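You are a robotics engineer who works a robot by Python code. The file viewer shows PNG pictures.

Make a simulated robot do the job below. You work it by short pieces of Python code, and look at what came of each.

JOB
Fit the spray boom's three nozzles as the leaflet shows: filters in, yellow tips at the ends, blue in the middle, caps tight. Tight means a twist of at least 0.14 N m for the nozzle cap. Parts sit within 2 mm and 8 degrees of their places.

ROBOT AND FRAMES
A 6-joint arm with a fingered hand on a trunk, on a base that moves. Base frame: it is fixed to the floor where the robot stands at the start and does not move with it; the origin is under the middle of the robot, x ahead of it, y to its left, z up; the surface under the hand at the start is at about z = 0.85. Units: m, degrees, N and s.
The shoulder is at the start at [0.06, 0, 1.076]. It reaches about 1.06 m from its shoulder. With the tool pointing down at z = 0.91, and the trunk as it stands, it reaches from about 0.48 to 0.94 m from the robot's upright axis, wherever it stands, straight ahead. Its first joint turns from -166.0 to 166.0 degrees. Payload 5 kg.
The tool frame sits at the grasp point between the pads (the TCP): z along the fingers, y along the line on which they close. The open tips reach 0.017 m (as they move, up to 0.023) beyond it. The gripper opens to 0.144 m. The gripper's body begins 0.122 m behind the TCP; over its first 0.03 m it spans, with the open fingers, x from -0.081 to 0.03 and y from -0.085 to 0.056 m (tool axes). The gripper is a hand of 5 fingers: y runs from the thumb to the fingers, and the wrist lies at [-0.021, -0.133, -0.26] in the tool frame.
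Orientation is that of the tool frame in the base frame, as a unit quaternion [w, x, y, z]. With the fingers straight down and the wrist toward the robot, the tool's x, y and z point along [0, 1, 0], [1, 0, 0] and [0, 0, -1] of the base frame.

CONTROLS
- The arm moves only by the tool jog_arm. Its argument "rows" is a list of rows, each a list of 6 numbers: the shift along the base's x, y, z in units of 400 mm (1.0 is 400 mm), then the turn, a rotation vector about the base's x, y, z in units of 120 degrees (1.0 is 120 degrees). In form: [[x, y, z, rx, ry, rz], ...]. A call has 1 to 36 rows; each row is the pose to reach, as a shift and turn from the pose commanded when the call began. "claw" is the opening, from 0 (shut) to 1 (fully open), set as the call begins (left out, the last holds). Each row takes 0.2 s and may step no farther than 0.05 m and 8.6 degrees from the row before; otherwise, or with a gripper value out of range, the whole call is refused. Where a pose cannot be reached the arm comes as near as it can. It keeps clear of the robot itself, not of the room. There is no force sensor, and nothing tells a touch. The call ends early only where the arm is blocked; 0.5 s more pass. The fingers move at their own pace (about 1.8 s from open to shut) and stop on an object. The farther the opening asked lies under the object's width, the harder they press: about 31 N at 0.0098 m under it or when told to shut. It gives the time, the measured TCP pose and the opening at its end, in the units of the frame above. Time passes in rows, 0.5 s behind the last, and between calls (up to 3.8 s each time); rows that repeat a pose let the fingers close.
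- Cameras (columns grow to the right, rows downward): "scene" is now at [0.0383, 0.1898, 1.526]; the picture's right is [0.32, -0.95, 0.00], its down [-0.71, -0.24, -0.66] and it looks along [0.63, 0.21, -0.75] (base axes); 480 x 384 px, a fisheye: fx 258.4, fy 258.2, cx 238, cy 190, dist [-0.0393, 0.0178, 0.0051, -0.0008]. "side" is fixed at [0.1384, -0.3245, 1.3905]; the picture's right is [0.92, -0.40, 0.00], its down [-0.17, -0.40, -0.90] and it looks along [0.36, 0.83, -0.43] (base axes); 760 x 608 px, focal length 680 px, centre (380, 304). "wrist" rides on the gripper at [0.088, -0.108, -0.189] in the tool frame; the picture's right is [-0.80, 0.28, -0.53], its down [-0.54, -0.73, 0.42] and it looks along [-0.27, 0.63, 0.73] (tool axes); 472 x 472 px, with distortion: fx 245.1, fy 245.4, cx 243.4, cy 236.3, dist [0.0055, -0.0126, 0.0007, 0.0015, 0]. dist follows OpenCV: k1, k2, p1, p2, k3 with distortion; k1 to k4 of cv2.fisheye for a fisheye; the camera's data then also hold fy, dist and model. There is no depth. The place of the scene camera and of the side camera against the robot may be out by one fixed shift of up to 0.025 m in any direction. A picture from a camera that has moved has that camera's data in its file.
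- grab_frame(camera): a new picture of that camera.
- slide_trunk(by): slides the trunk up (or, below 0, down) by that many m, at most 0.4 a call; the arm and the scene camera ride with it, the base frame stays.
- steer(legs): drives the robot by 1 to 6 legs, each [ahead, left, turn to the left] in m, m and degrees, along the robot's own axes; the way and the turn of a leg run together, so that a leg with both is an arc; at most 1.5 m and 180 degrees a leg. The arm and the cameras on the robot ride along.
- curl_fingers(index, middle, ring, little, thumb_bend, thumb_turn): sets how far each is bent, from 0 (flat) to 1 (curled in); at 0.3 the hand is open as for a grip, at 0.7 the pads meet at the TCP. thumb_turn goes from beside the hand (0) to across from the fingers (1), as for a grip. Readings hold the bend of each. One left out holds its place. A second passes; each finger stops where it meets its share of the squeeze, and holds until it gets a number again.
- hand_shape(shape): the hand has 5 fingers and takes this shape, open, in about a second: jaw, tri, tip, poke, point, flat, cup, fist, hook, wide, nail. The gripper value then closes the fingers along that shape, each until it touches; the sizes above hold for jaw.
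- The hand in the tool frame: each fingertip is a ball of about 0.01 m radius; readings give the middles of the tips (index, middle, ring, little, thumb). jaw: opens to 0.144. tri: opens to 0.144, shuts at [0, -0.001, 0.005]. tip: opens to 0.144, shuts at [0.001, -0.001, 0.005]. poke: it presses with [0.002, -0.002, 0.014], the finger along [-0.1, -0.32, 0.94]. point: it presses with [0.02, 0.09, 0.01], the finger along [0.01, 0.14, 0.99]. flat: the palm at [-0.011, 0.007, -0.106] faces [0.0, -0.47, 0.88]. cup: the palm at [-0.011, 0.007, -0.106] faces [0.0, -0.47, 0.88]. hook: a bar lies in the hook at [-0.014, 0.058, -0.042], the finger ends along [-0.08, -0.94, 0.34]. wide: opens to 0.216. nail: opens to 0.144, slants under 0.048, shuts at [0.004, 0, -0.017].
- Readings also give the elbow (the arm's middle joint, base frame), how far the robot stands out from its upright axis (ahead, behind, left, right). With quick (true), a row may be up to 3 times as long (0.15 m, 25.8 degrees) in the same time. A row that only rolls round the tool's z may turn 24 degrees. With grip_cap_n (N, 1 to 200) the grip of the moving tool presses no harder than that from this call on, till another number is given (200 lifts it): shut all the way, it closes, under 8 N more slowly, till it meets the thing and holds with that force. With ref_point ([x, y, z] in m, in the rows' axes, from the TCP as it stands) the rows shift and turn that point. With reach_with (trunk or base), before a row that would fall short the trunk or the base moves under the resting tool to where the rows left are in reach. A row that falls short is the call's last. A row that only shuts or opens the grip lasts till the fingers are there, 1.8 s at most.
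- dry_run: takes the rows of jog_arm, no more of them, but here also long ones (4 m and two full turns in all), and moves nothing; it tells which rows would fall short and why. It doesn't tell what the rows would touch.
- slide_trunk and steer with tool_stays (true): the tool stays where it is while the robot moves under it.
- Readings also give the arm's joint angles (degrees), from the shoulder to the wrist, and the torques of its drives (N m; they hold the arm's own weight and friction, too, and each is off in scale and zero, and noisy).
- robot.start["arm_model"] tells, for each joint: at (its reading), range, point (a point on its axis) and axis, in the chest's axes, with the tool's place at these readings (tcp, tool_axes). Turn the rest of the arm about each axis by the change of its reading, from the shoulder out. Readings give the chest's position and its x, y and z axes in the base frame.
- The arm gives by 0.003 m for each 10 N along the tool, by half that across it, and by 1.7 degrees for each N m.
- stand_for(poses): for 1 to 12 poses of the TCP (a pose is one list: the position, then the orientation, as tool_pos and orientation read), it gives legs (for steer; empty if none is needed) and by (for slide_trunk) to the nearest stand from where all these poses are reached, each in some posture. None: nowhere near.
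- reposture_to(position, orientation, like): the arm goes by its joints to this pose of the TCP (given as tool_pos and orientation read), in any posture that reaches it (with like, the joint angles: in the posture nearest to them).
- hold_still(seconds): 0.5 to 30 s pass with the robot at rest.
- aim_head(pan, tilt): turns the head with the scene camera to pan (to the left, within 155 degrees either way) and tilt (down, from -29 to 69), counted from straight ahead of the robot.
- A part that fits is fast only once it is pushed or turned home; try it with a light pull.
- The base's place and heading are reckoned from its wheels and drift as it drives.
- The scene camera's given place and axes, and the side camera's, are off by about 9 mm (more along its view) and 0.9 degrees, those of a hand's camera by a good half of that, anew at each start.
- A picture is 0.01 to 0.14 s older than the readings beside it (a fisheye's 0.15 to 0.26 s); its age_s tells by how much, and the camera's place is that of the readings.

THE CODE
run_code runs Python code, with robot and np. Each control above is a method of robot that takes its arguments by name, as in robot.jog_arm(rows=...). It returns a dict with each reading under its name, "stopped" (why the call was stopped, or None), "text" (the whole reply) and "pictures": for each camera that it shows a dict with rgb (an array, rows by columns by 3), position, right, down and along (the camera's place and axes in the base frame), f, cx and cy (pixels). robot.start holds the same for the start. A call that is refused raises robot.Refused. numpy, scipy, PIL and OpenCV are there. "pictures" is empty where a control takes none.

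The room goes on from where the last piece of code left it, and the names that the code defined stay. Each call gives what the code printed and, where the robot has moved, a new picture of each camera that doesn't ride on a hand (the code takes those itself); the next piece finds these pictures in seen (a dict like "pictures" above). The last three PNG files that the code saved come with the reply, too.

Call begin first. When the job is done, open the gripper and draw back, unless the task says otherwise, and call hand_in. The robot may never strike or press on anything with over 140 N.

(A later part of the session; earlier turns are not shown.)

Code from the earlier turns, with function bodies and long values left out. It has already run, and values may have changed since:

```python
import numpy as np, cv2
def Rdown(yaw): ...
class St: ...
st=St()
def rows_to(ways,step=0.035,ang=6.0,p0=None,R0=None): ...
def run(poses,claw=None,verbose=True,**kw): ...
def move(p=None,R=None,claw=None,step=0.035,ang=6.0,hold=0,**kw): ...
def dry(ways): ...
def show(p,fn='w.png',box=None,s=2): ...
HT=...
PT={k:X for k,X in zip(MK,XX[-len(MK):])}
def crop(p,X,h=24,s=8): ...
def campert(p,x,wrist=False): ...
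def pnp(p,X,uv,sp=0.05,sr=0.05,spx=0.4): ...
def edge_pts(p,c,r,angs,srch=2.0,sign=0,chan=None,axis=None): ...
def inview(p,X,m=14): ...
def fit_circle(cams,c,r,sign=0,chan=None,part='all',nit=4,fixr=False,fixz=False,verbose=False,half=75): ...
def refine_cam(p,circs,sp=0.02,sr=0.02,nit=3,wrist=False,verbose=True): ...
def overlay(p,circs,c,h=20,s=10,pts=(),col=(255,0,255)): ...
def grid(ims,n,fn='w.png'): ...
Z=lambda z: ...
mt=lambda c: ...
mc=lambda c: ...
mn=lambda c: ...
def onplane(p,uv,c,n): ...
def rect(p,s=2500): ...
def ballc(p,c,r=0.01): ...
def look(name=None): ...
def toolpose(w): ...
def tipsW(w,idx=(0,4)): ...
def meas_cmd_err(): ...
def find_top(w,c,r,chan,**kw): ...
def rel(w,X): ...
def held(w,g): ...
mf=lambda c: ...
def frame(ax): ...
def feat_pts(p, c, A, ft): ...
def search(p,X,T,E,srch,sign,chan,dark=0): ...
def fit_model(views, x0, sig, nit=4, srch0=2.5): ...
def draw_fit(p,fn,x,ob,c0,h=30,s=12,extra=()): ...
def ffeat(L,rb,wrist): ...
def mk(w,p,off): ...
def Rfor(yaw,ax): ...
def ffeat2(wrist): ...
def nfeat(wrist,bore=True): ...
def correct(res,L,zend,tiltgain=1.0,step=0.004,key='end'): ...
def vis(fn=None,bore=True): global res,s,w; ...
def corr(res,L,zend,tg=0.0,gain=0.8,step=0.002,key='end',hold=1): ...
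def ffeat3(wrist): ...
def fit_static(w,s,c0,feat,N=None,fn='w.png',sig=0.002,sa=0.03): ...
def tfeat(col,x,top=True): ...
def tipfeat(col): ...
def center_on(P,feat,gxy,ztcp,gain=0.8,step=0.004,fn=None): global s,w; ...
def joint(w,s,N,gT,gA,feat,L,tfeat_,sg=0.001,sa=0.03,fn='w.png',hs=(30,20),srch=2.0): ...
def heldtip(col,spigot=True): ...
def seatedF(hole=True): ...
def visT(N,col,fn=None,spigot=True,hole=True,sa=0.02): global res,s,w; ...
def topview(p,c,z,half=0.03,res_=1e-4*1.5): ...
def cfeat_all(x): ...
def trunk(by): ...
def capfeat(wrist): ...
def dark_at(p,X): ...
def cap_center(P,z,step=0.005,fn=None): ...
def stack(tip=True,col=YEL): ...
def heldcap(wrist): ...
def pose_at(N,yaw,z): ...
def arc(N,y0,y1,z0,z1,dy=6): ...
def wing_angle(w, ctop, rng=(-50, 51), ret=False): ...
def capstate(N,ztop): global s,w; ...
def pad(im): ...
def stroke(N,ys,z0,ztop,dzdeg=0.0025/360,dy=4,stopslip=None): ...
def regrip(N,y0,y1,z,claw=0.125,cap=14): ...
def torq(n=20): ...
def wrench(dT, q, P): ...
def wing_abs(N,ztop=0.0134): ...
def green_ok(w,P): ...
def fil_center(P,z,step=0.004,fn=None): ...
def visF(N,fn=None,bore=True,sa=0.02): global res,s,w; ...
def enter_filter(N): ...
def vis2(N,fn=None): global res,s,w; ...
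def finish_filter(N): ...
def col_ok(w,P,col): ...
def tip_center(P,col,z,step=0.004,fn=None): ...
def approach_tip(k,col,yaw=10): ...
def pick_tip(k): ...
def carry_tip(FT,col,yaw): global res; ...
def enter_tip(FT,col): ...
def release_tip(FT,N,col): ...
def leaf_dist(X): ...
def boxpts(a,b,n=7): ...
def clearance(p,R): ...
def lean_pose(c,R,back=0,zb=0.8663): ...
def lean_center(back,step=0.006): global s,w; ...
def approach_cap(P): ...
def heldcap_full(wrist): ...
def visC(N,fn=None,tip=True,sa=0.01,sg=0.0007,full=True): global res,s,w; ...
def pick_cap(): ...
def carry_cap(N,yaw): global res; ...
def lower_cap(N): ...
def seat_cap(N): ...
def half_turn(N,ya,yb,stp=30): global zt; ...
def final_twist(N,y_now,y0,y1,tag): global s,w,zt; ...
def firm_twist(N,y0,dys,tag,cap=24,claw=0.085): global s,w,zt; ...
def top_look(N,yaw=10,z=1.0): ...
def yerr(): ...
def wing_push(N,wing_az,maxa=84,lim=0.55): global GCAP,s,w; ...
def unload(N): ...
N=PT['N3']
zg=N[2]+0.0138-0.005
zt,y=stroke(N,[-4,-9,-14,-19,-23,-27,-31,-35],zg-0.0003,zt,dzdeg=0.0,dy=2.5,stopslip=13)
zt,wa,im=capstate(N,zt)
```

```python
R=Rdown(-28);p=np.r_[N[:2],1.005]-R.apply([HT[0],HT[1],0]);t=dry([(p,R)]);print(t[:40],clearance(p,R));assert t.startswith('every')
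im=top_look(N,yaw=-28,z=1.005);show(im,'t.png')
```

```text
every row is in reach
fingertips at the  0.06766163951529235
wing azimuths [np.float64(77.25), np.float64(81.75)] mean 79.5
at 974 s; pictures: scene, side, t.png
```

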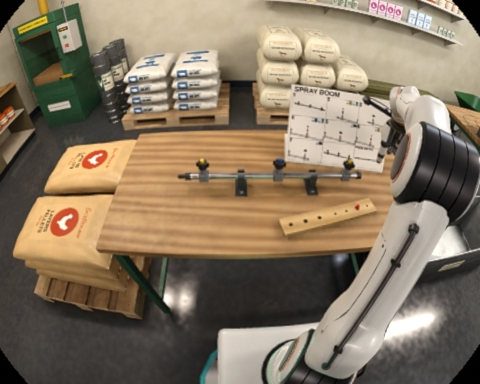

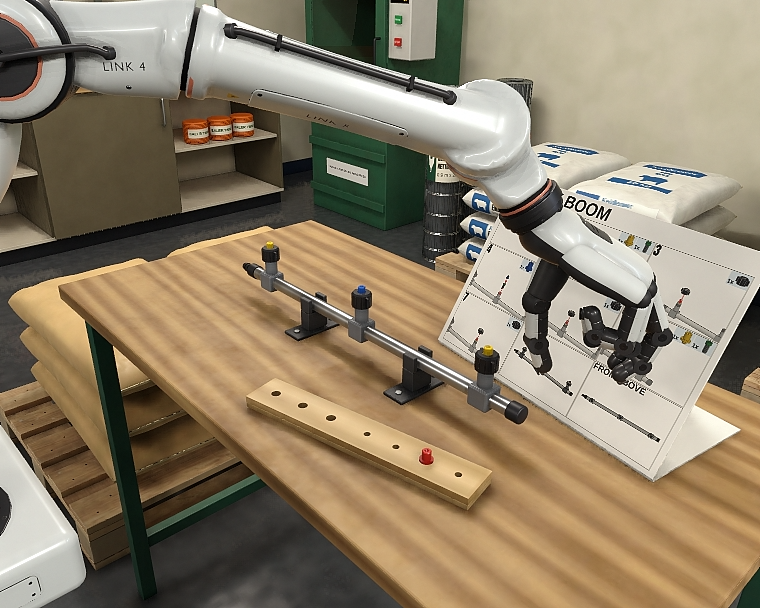

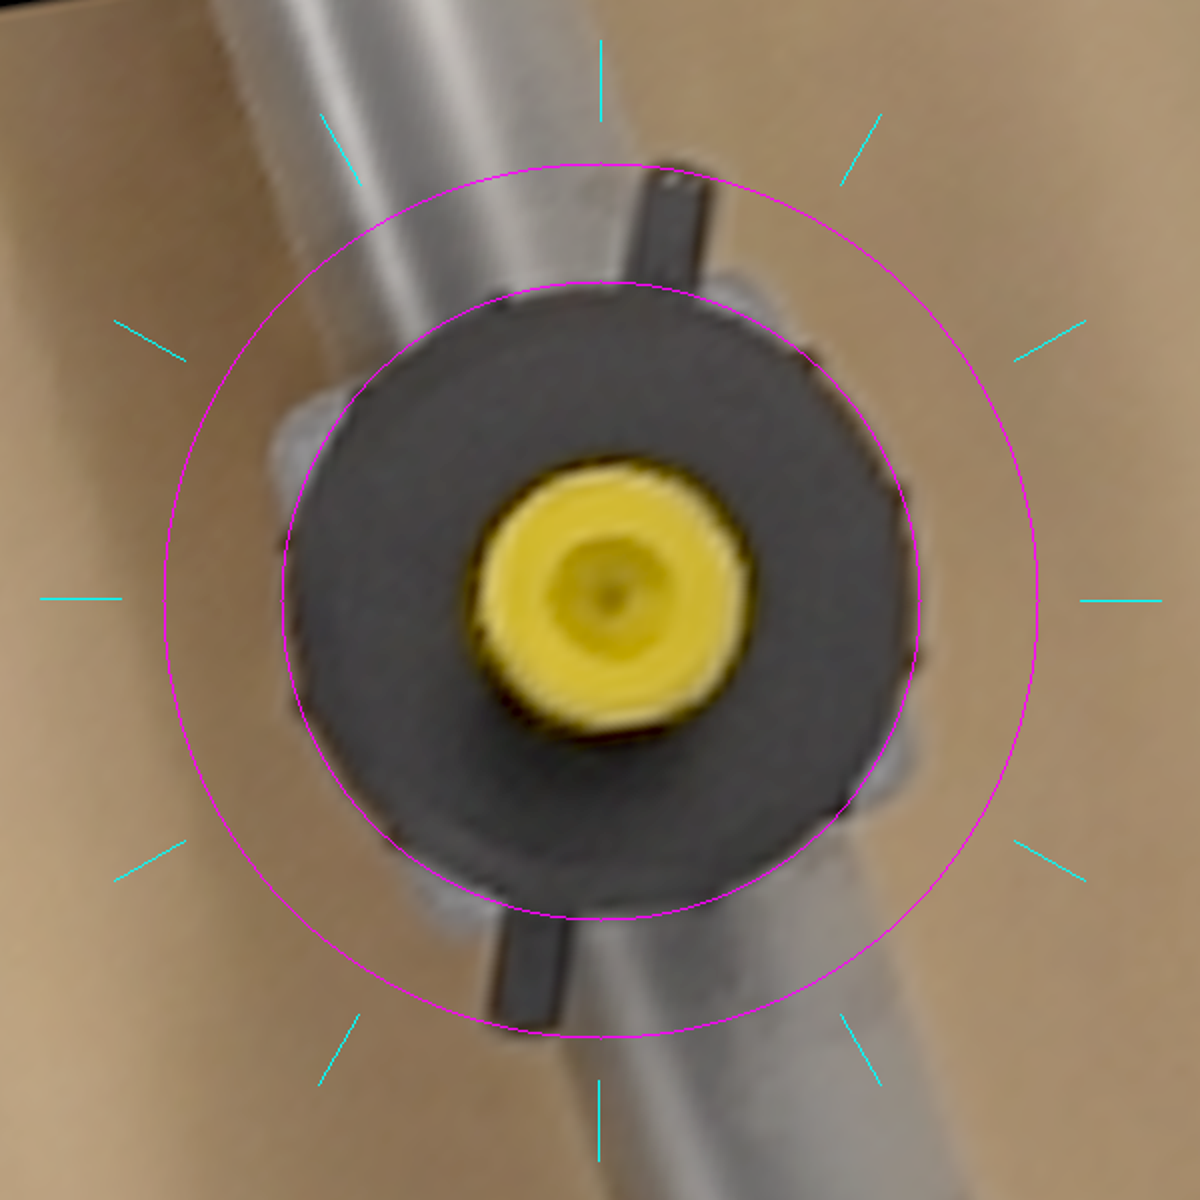

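```python
def check_twist(N,y0,zt0,maxlag=19,lim=0.62):
    global zt
    zg=N[2]+zt0-0.005
    move(st.p*[1,1,0]+Z(1.02),step=0.02,verbose=False)
    move(*pose_at(N,y0,1.02),claw=0.45,step=0.02,ang=4,verbose=False)
    move(*pose_at(N,y0,zg),step=0.009,hold=2,verbose=False);capstate(N,zt0);e0=yerr()
    move(claw=0.26,hold=1,verbose=False);move(claw=0.10,hold=3,grip_cap_n=20,verbose=False);capstate(N,zt0)
    y=y0;E=[];ims=[]
    while y0-y<maxlag:
        ps=arc(N,y,y-3,zg,zg,1.5);run(ps+ps[-1:],verbose=False);y-=3
        _,wa,im=capstate(N,zt0);E.append(yerr());ims.append(im)
        if E[-1]>lim or (len(E)>2 and E[-1]<max(E)-0.3): break
    move(claw=0.45,hold=3,verbose=False);zt,wa,im=capstate(N,zt0);e1=yerr()
    print('unloaded',round(e0,2),round(e1,2),'loaded',np.round(E,2),'peak twist N m',round((max(E)-(e0+e1)/2)/1.7,2))
    move(st.p+Z(0.045),step=0.01,verbose=False)
    ims=ims[-4:];grid([pad(i[0]) for i in ims]+[pad(i[1]) for i in ims],len(ims))
check_twist(N,-9,0.0137)
im=top_look(N,yaw=-28,z=1.005);show(im,'t.png')
```

```text
yaw -9.1 wing -1 | cap [-0.1  0.  13.6] in tool [-0.6  3.2 -5.7] | perr [-0.8  0.3 -0.1] yawerr -0.08 t7 -0.03 tipx [0.0121, -0.0121, 0.0005] w 0.0654
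yaw -9.1 wing 1 | cap [-0.   0.1 13.5] in tool [-0.6  3.7 -5.7] | perr [-0.6  0.3 -0. ] yawerr -0.08 t7 0.05 tipx [0.0133, -0.0133, 0.0002] w 0.022
yaw -11.9 wing 2 | cap [-0.2 -0.3 13.8] in tool [-0.5  3.6 -4.8] | perr [-0.9  0.2  0.3] yawerr 0.07 t7 -0.01 tipx [0.0117, -0.0128, -0.0001] w 0.0208
yaw -15.0 wing 7 | cap [-0.  -0.1 13.6] in tool [-0.5  4.2 -4.7] | perr [-0.7  0.5  0.3] yawerr 0.05 t7 0.06 tipx [0.0117, -0.0128, -0.0012] w 0.0207
yaw -17.9 wing 7 | cap [-0.1 -0.2 13.7] in tool [-0.7  3.8 -4.5] | perr [-0.9 -0.9  1.2] yawerr 0.02 t7 -0.01 tipx [0.0128, -0.0128, -0.0022] w 0.0203
yaw -20.4 wing 8 | cap [-0.2 -0.2 13.7] in tool [-1.   3.5 -4.9] | perr [-1.  -0.9  1.3] yawerr 0.64 t7 0.11 tipx [0.0128, -0.0128, -0.0022] w 0.0204
yaw -21.0 wing 11 | cap [-0.  -0.1 13.6] in tool [ 0.2  4.  -4. ] | perr [-1.6 -1.2  0.9] yawerr -0.03 t7 0.04 tipx [0.0124, -0.0126, 0.0] w 0.0645
unloaded -0.08 -0.03 loaded [0.07 0.05 0.02 0.64] peak twist N m 0.41
wing azimuths [np.float64(77.75), np.float64(81.25)] mean 79.5
at 992 s; pictures: scene, side, w.png, t.png
```

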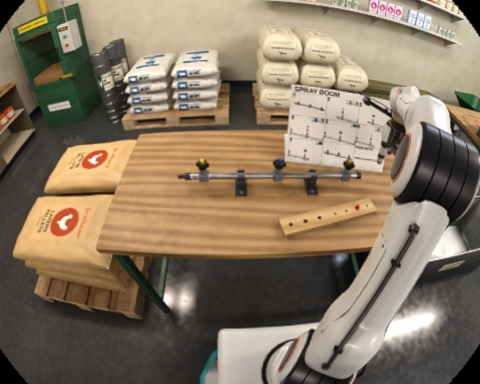

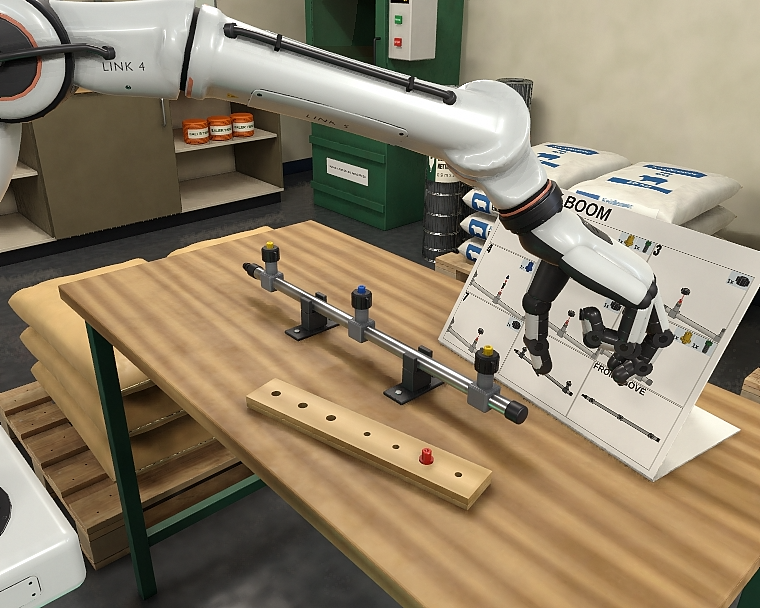

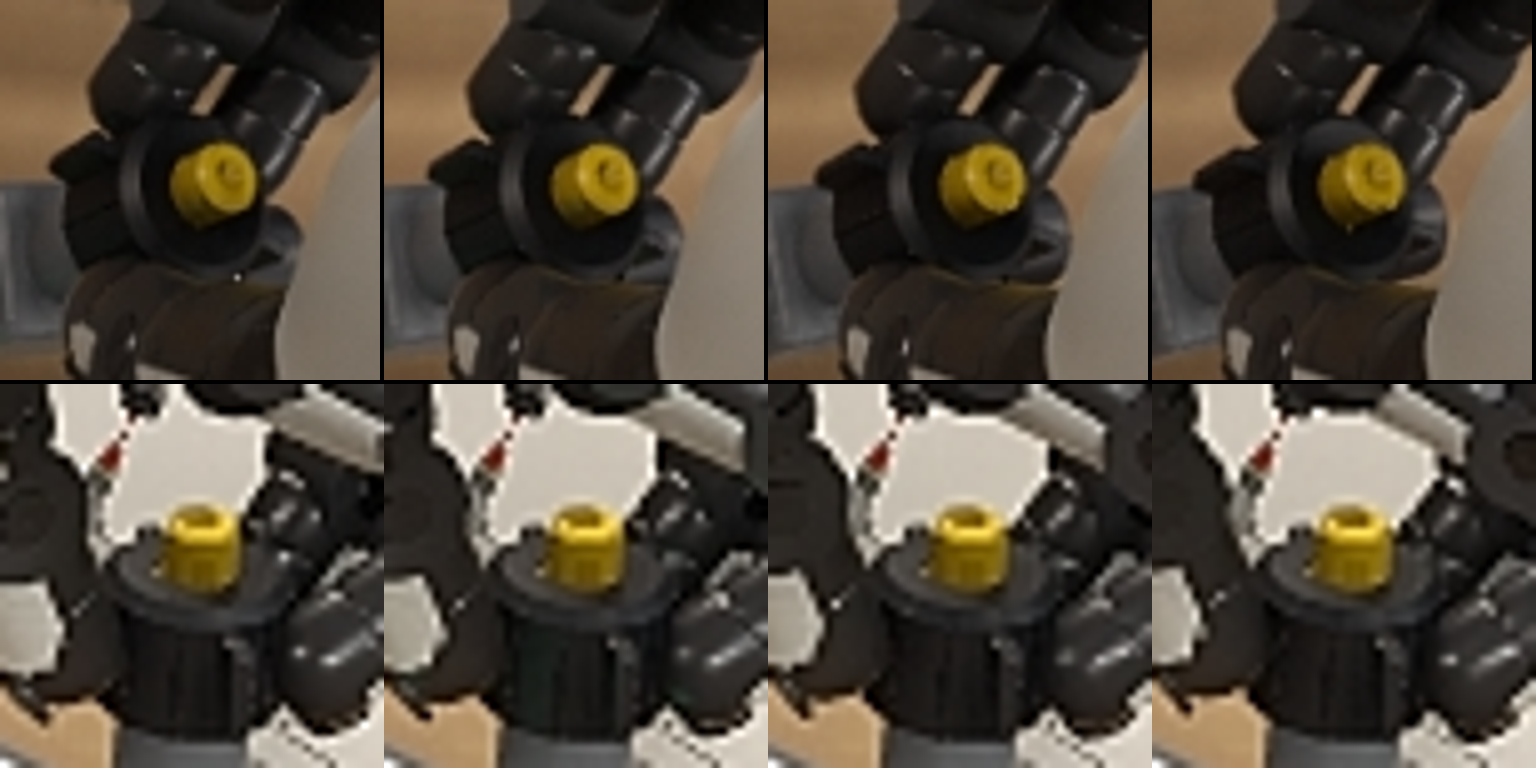

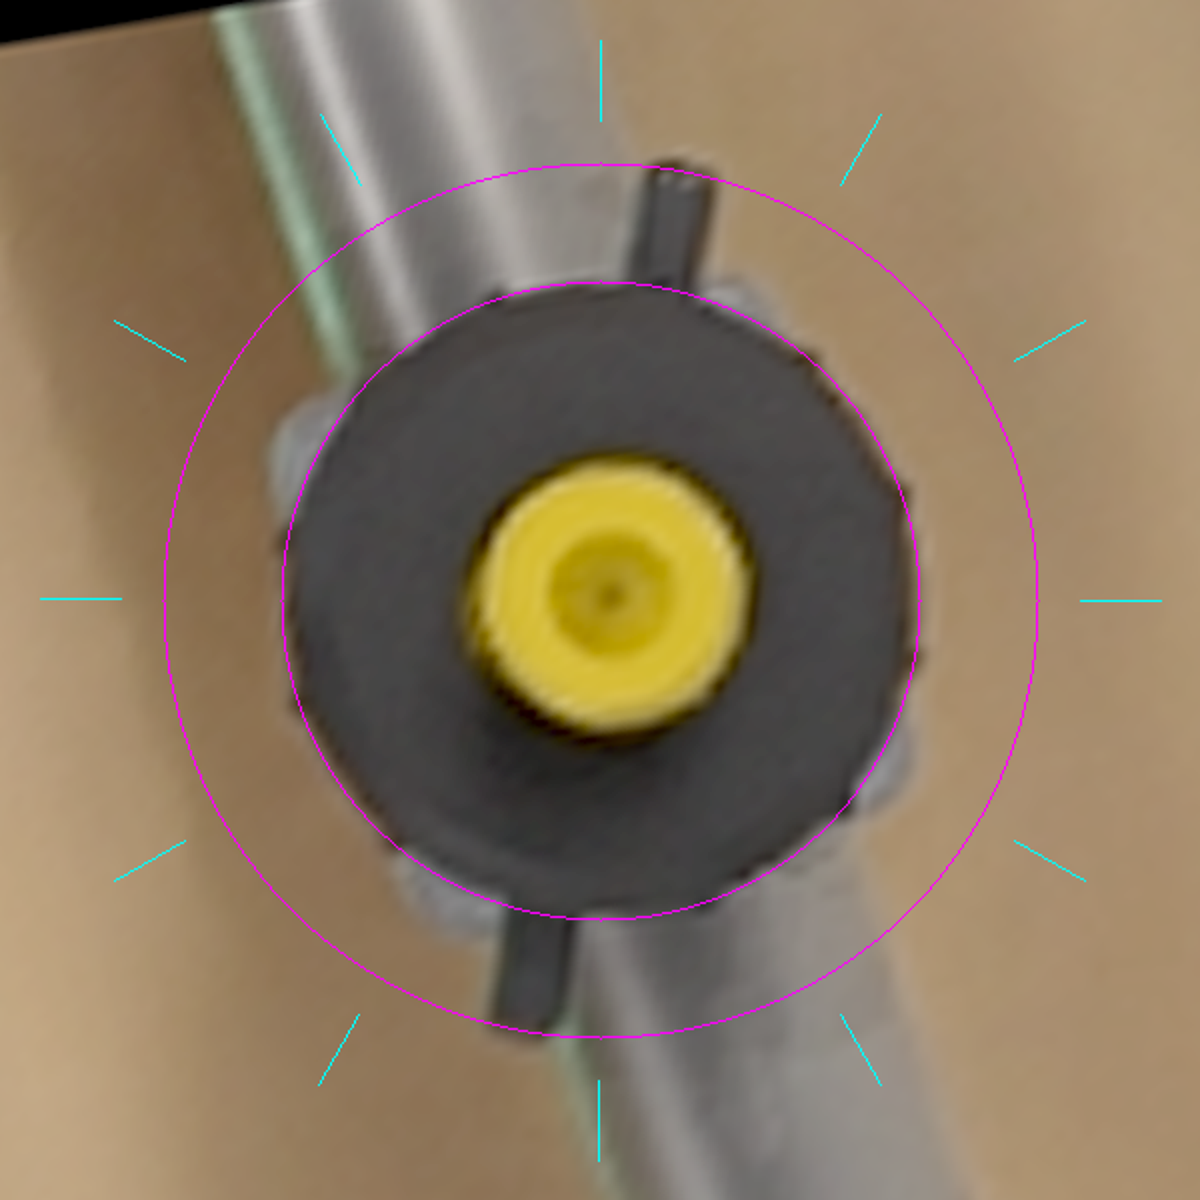

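```python
move(st.p*[1,1,0]+Z(1.04),step=0.02,verbose=False)
ims=[]
for k,yy in (('N2',-20),('N1',10)):
    Nk=PT[k];R=Rdown(yy);p=np.r_[Nk[:2],1.005]-R.apply([HT[0],HT[1],0])
    ways=[(p*[1,1,0]+Z(1.04),R),(p,R)]
    t=dry(ways);cl=min(clearance(*q) for q in rows_to(ways,0.03,10));print(k,t[:25],round(cl,3));assert t.startswith('every') and cl>0.03
    move(*ways[0],step=0.025,ang=4,verbose=False)
    ims.append(top_look(Nk,yaw=yy,z=1.005))
    move(st.p*[1,1,0]+Z(1.04),step=0.02,verbose=False)
print(type(ims[0]))
from PIL import Image
A=[np.array(Image.fromarray(np.array(i)).resize((700,700))) for i in ims]
Image.fromarray(np.hstack(A)).save('t.png')
```

```text
N2 every row is in reach
fin 0.081
wing azimuths [np.float64(90.5), np.float64(95.75)] mean 93.125
N1 every row is in reach
fin 0.092
wing azimuths [np.float64(97.25), np.float64(102.25)] mean 99.75
<class 'numpy.ndarray'>
at 1003 s; pictures: scene, side, t.png
```

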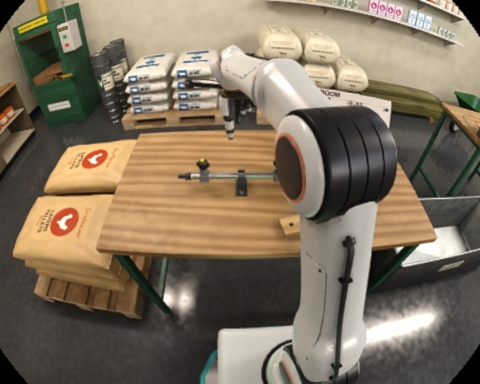

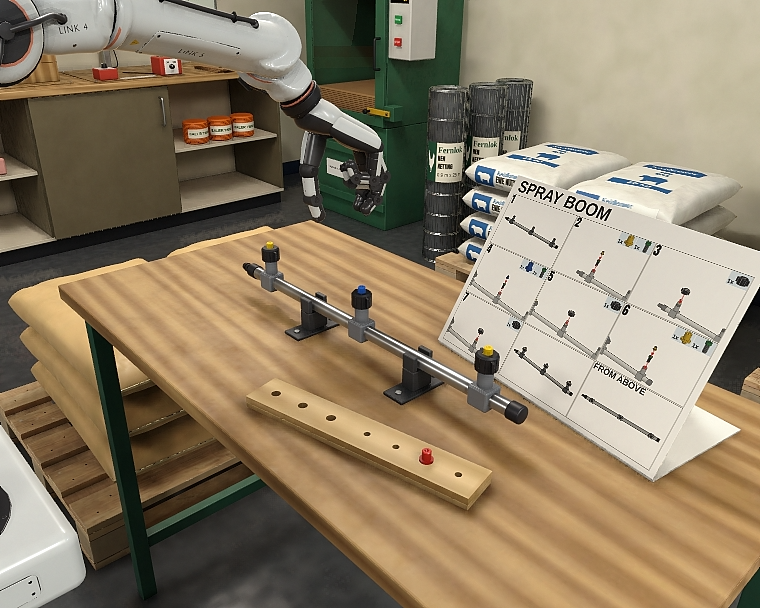

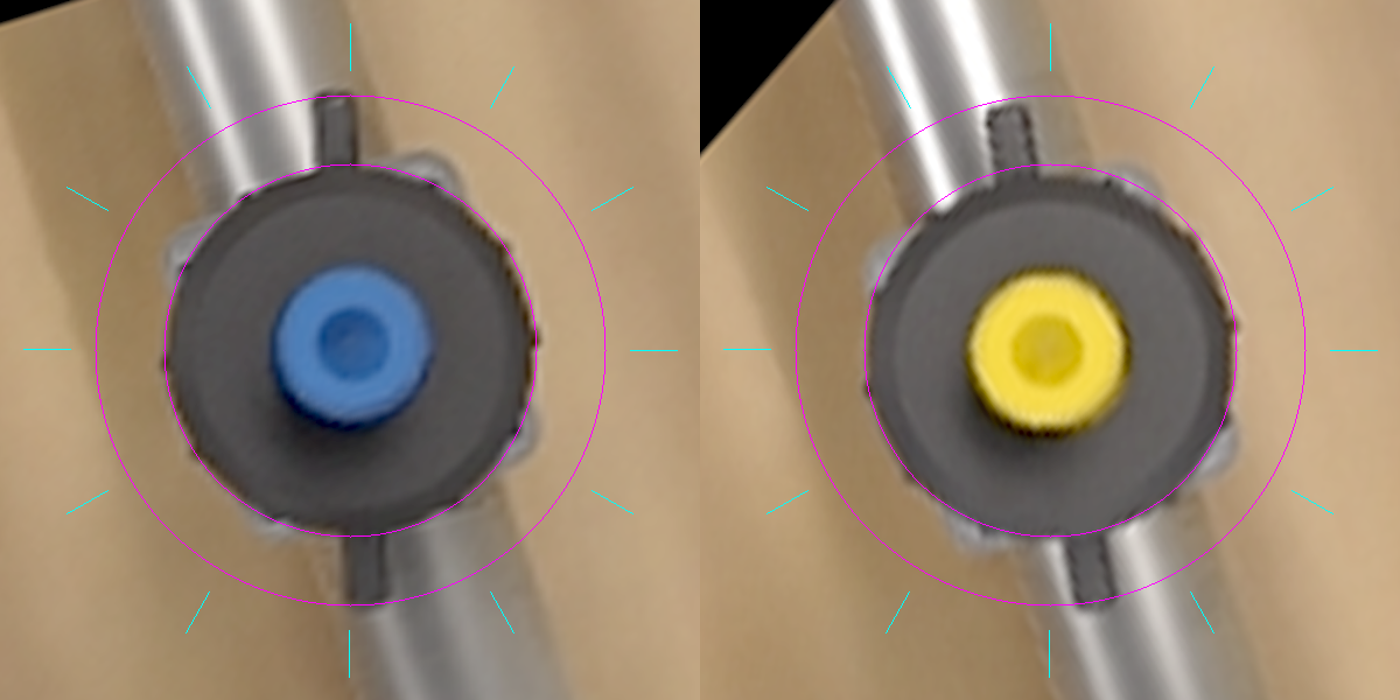

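```python
ways=[(np.array([0.52,0.71,1.10]),Rdown(15)),(np.array([0.36,0.76,1.14]),Rdown(35))]
t=dry(ways);print(t[:30]);assert t.startswith('every')
move(*ways[0],step=0.02,verbose=False)
move(*ways[1],claw=1.0,step=0.025,hold=4,grip_cap_n=200)
st.last=robot.hold_still(seconds=3)
s1=robot.grab_frame(camera='side')['pictures']['side']['rgb'];s0=robot.start['pictures']['side']['rgb']
cr=lambda a:np.array(Image.fromarray(a[160:560,200:760]).resize((840,600),Image.BICUBIC))
d=np.clip(np.abs(s1.astype(int)-s0.astype(int))*3,0,255).astype(np.uint8)
Image.fromarray(np.vstack([np.hstack([cr(s0),cr(s1)]),np.hstack([cr(d),np.array(Image.fromarray(s1[225:435,240:534]).resize((840,600),Image.BICUBIC))])])).save('t.png')
```

```text
every row is in reach
fingerti
at [0.3601 0.7581 1.1417] err mm [ 0.1 -1.9  1.7] deg [-0.31 -0.1  -0.28] w 0.1365 q [-24.2, 1.7, 0.0, 92.8, -22.1, 57.3, -4.5]
at 1009 s; pictures: scene, side, t.png
```

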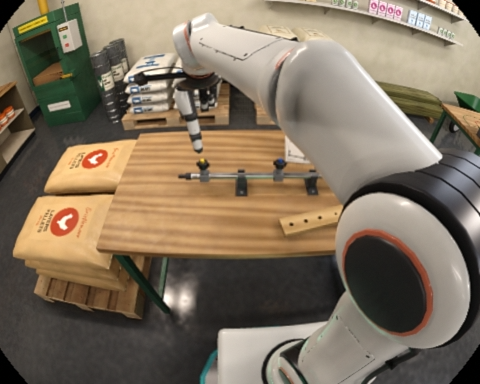

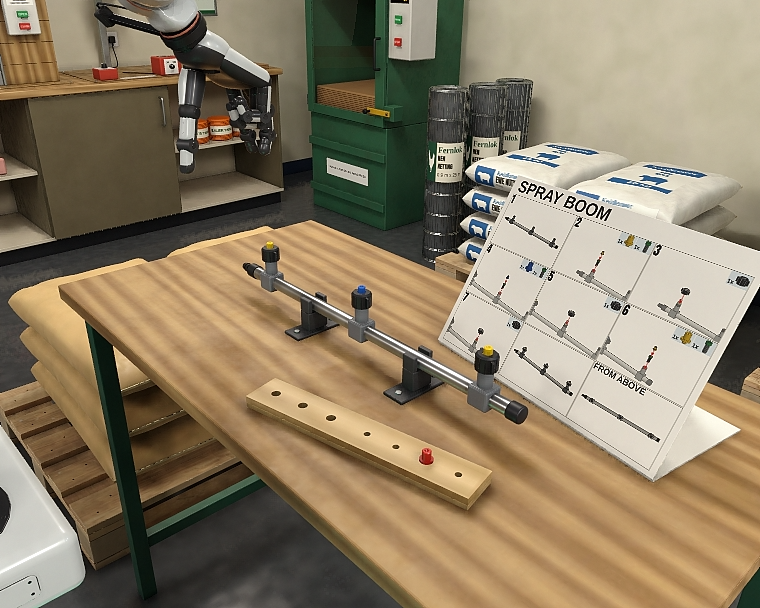

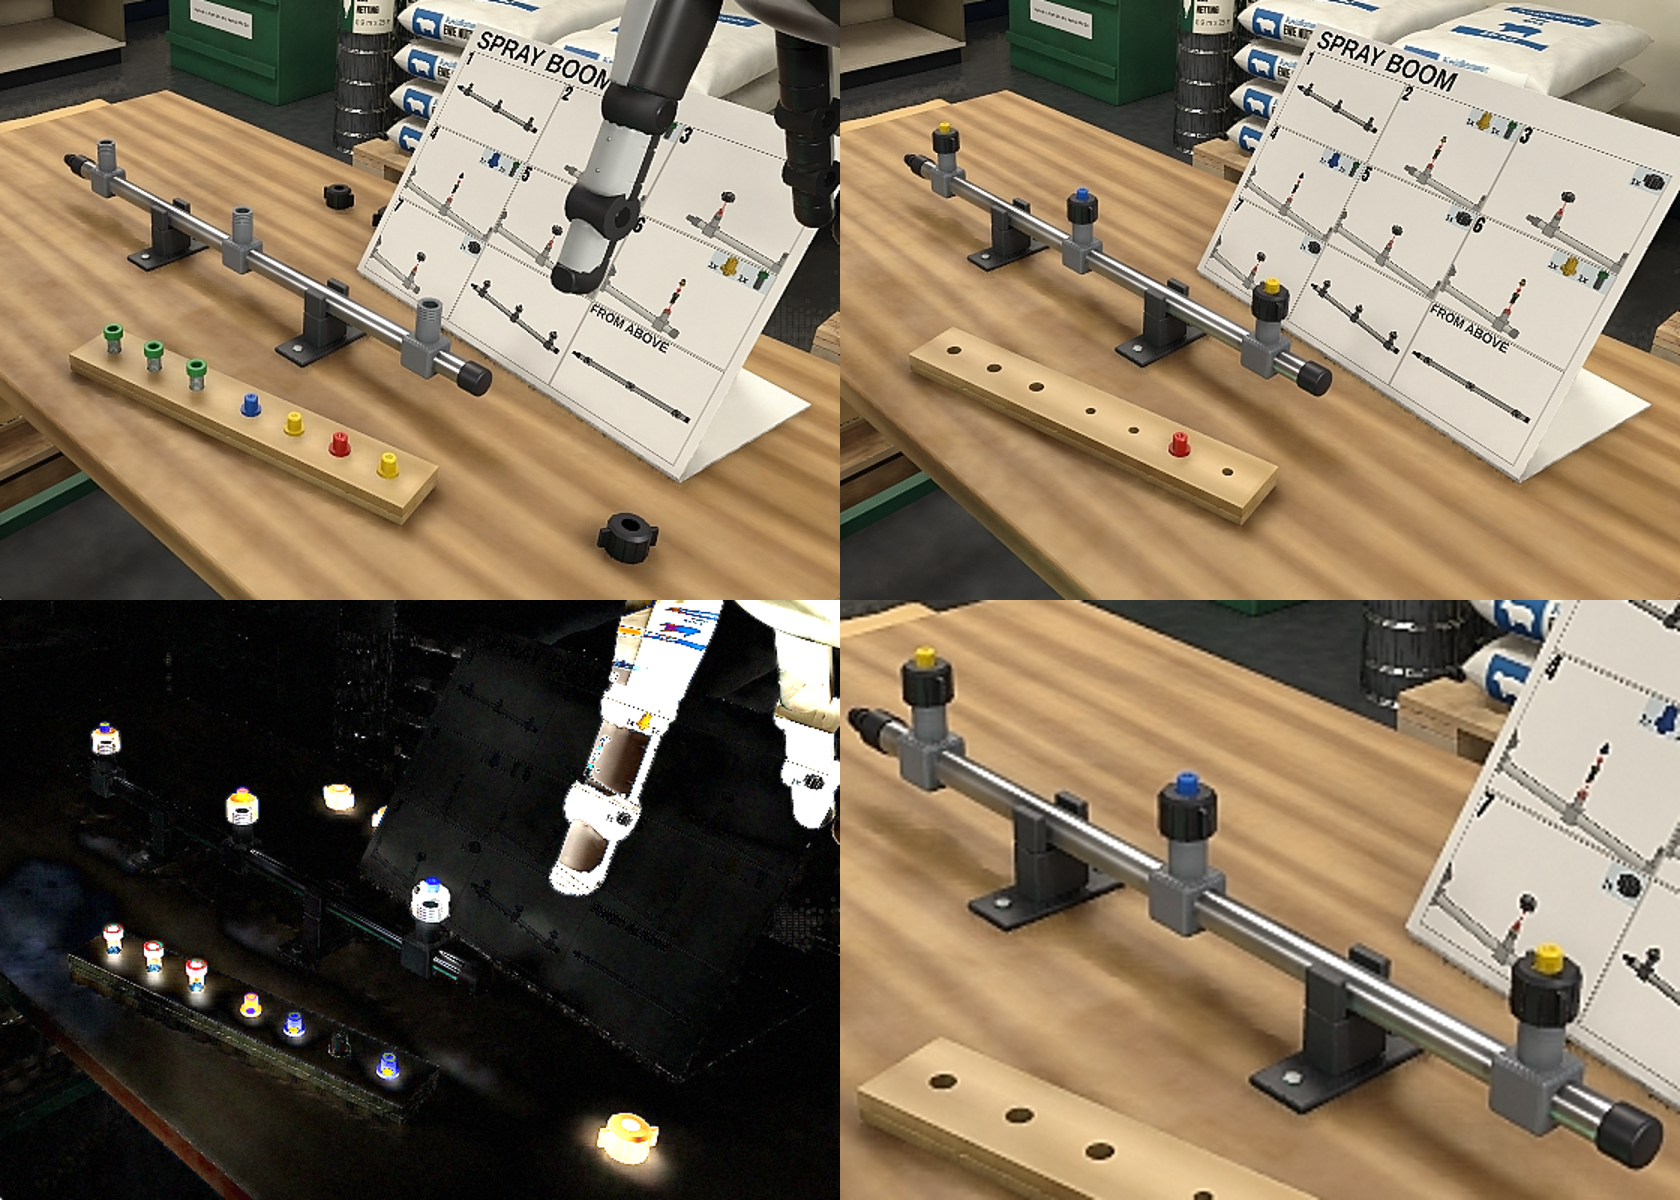

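Request:
hand_in()

```text
Handed in.
```

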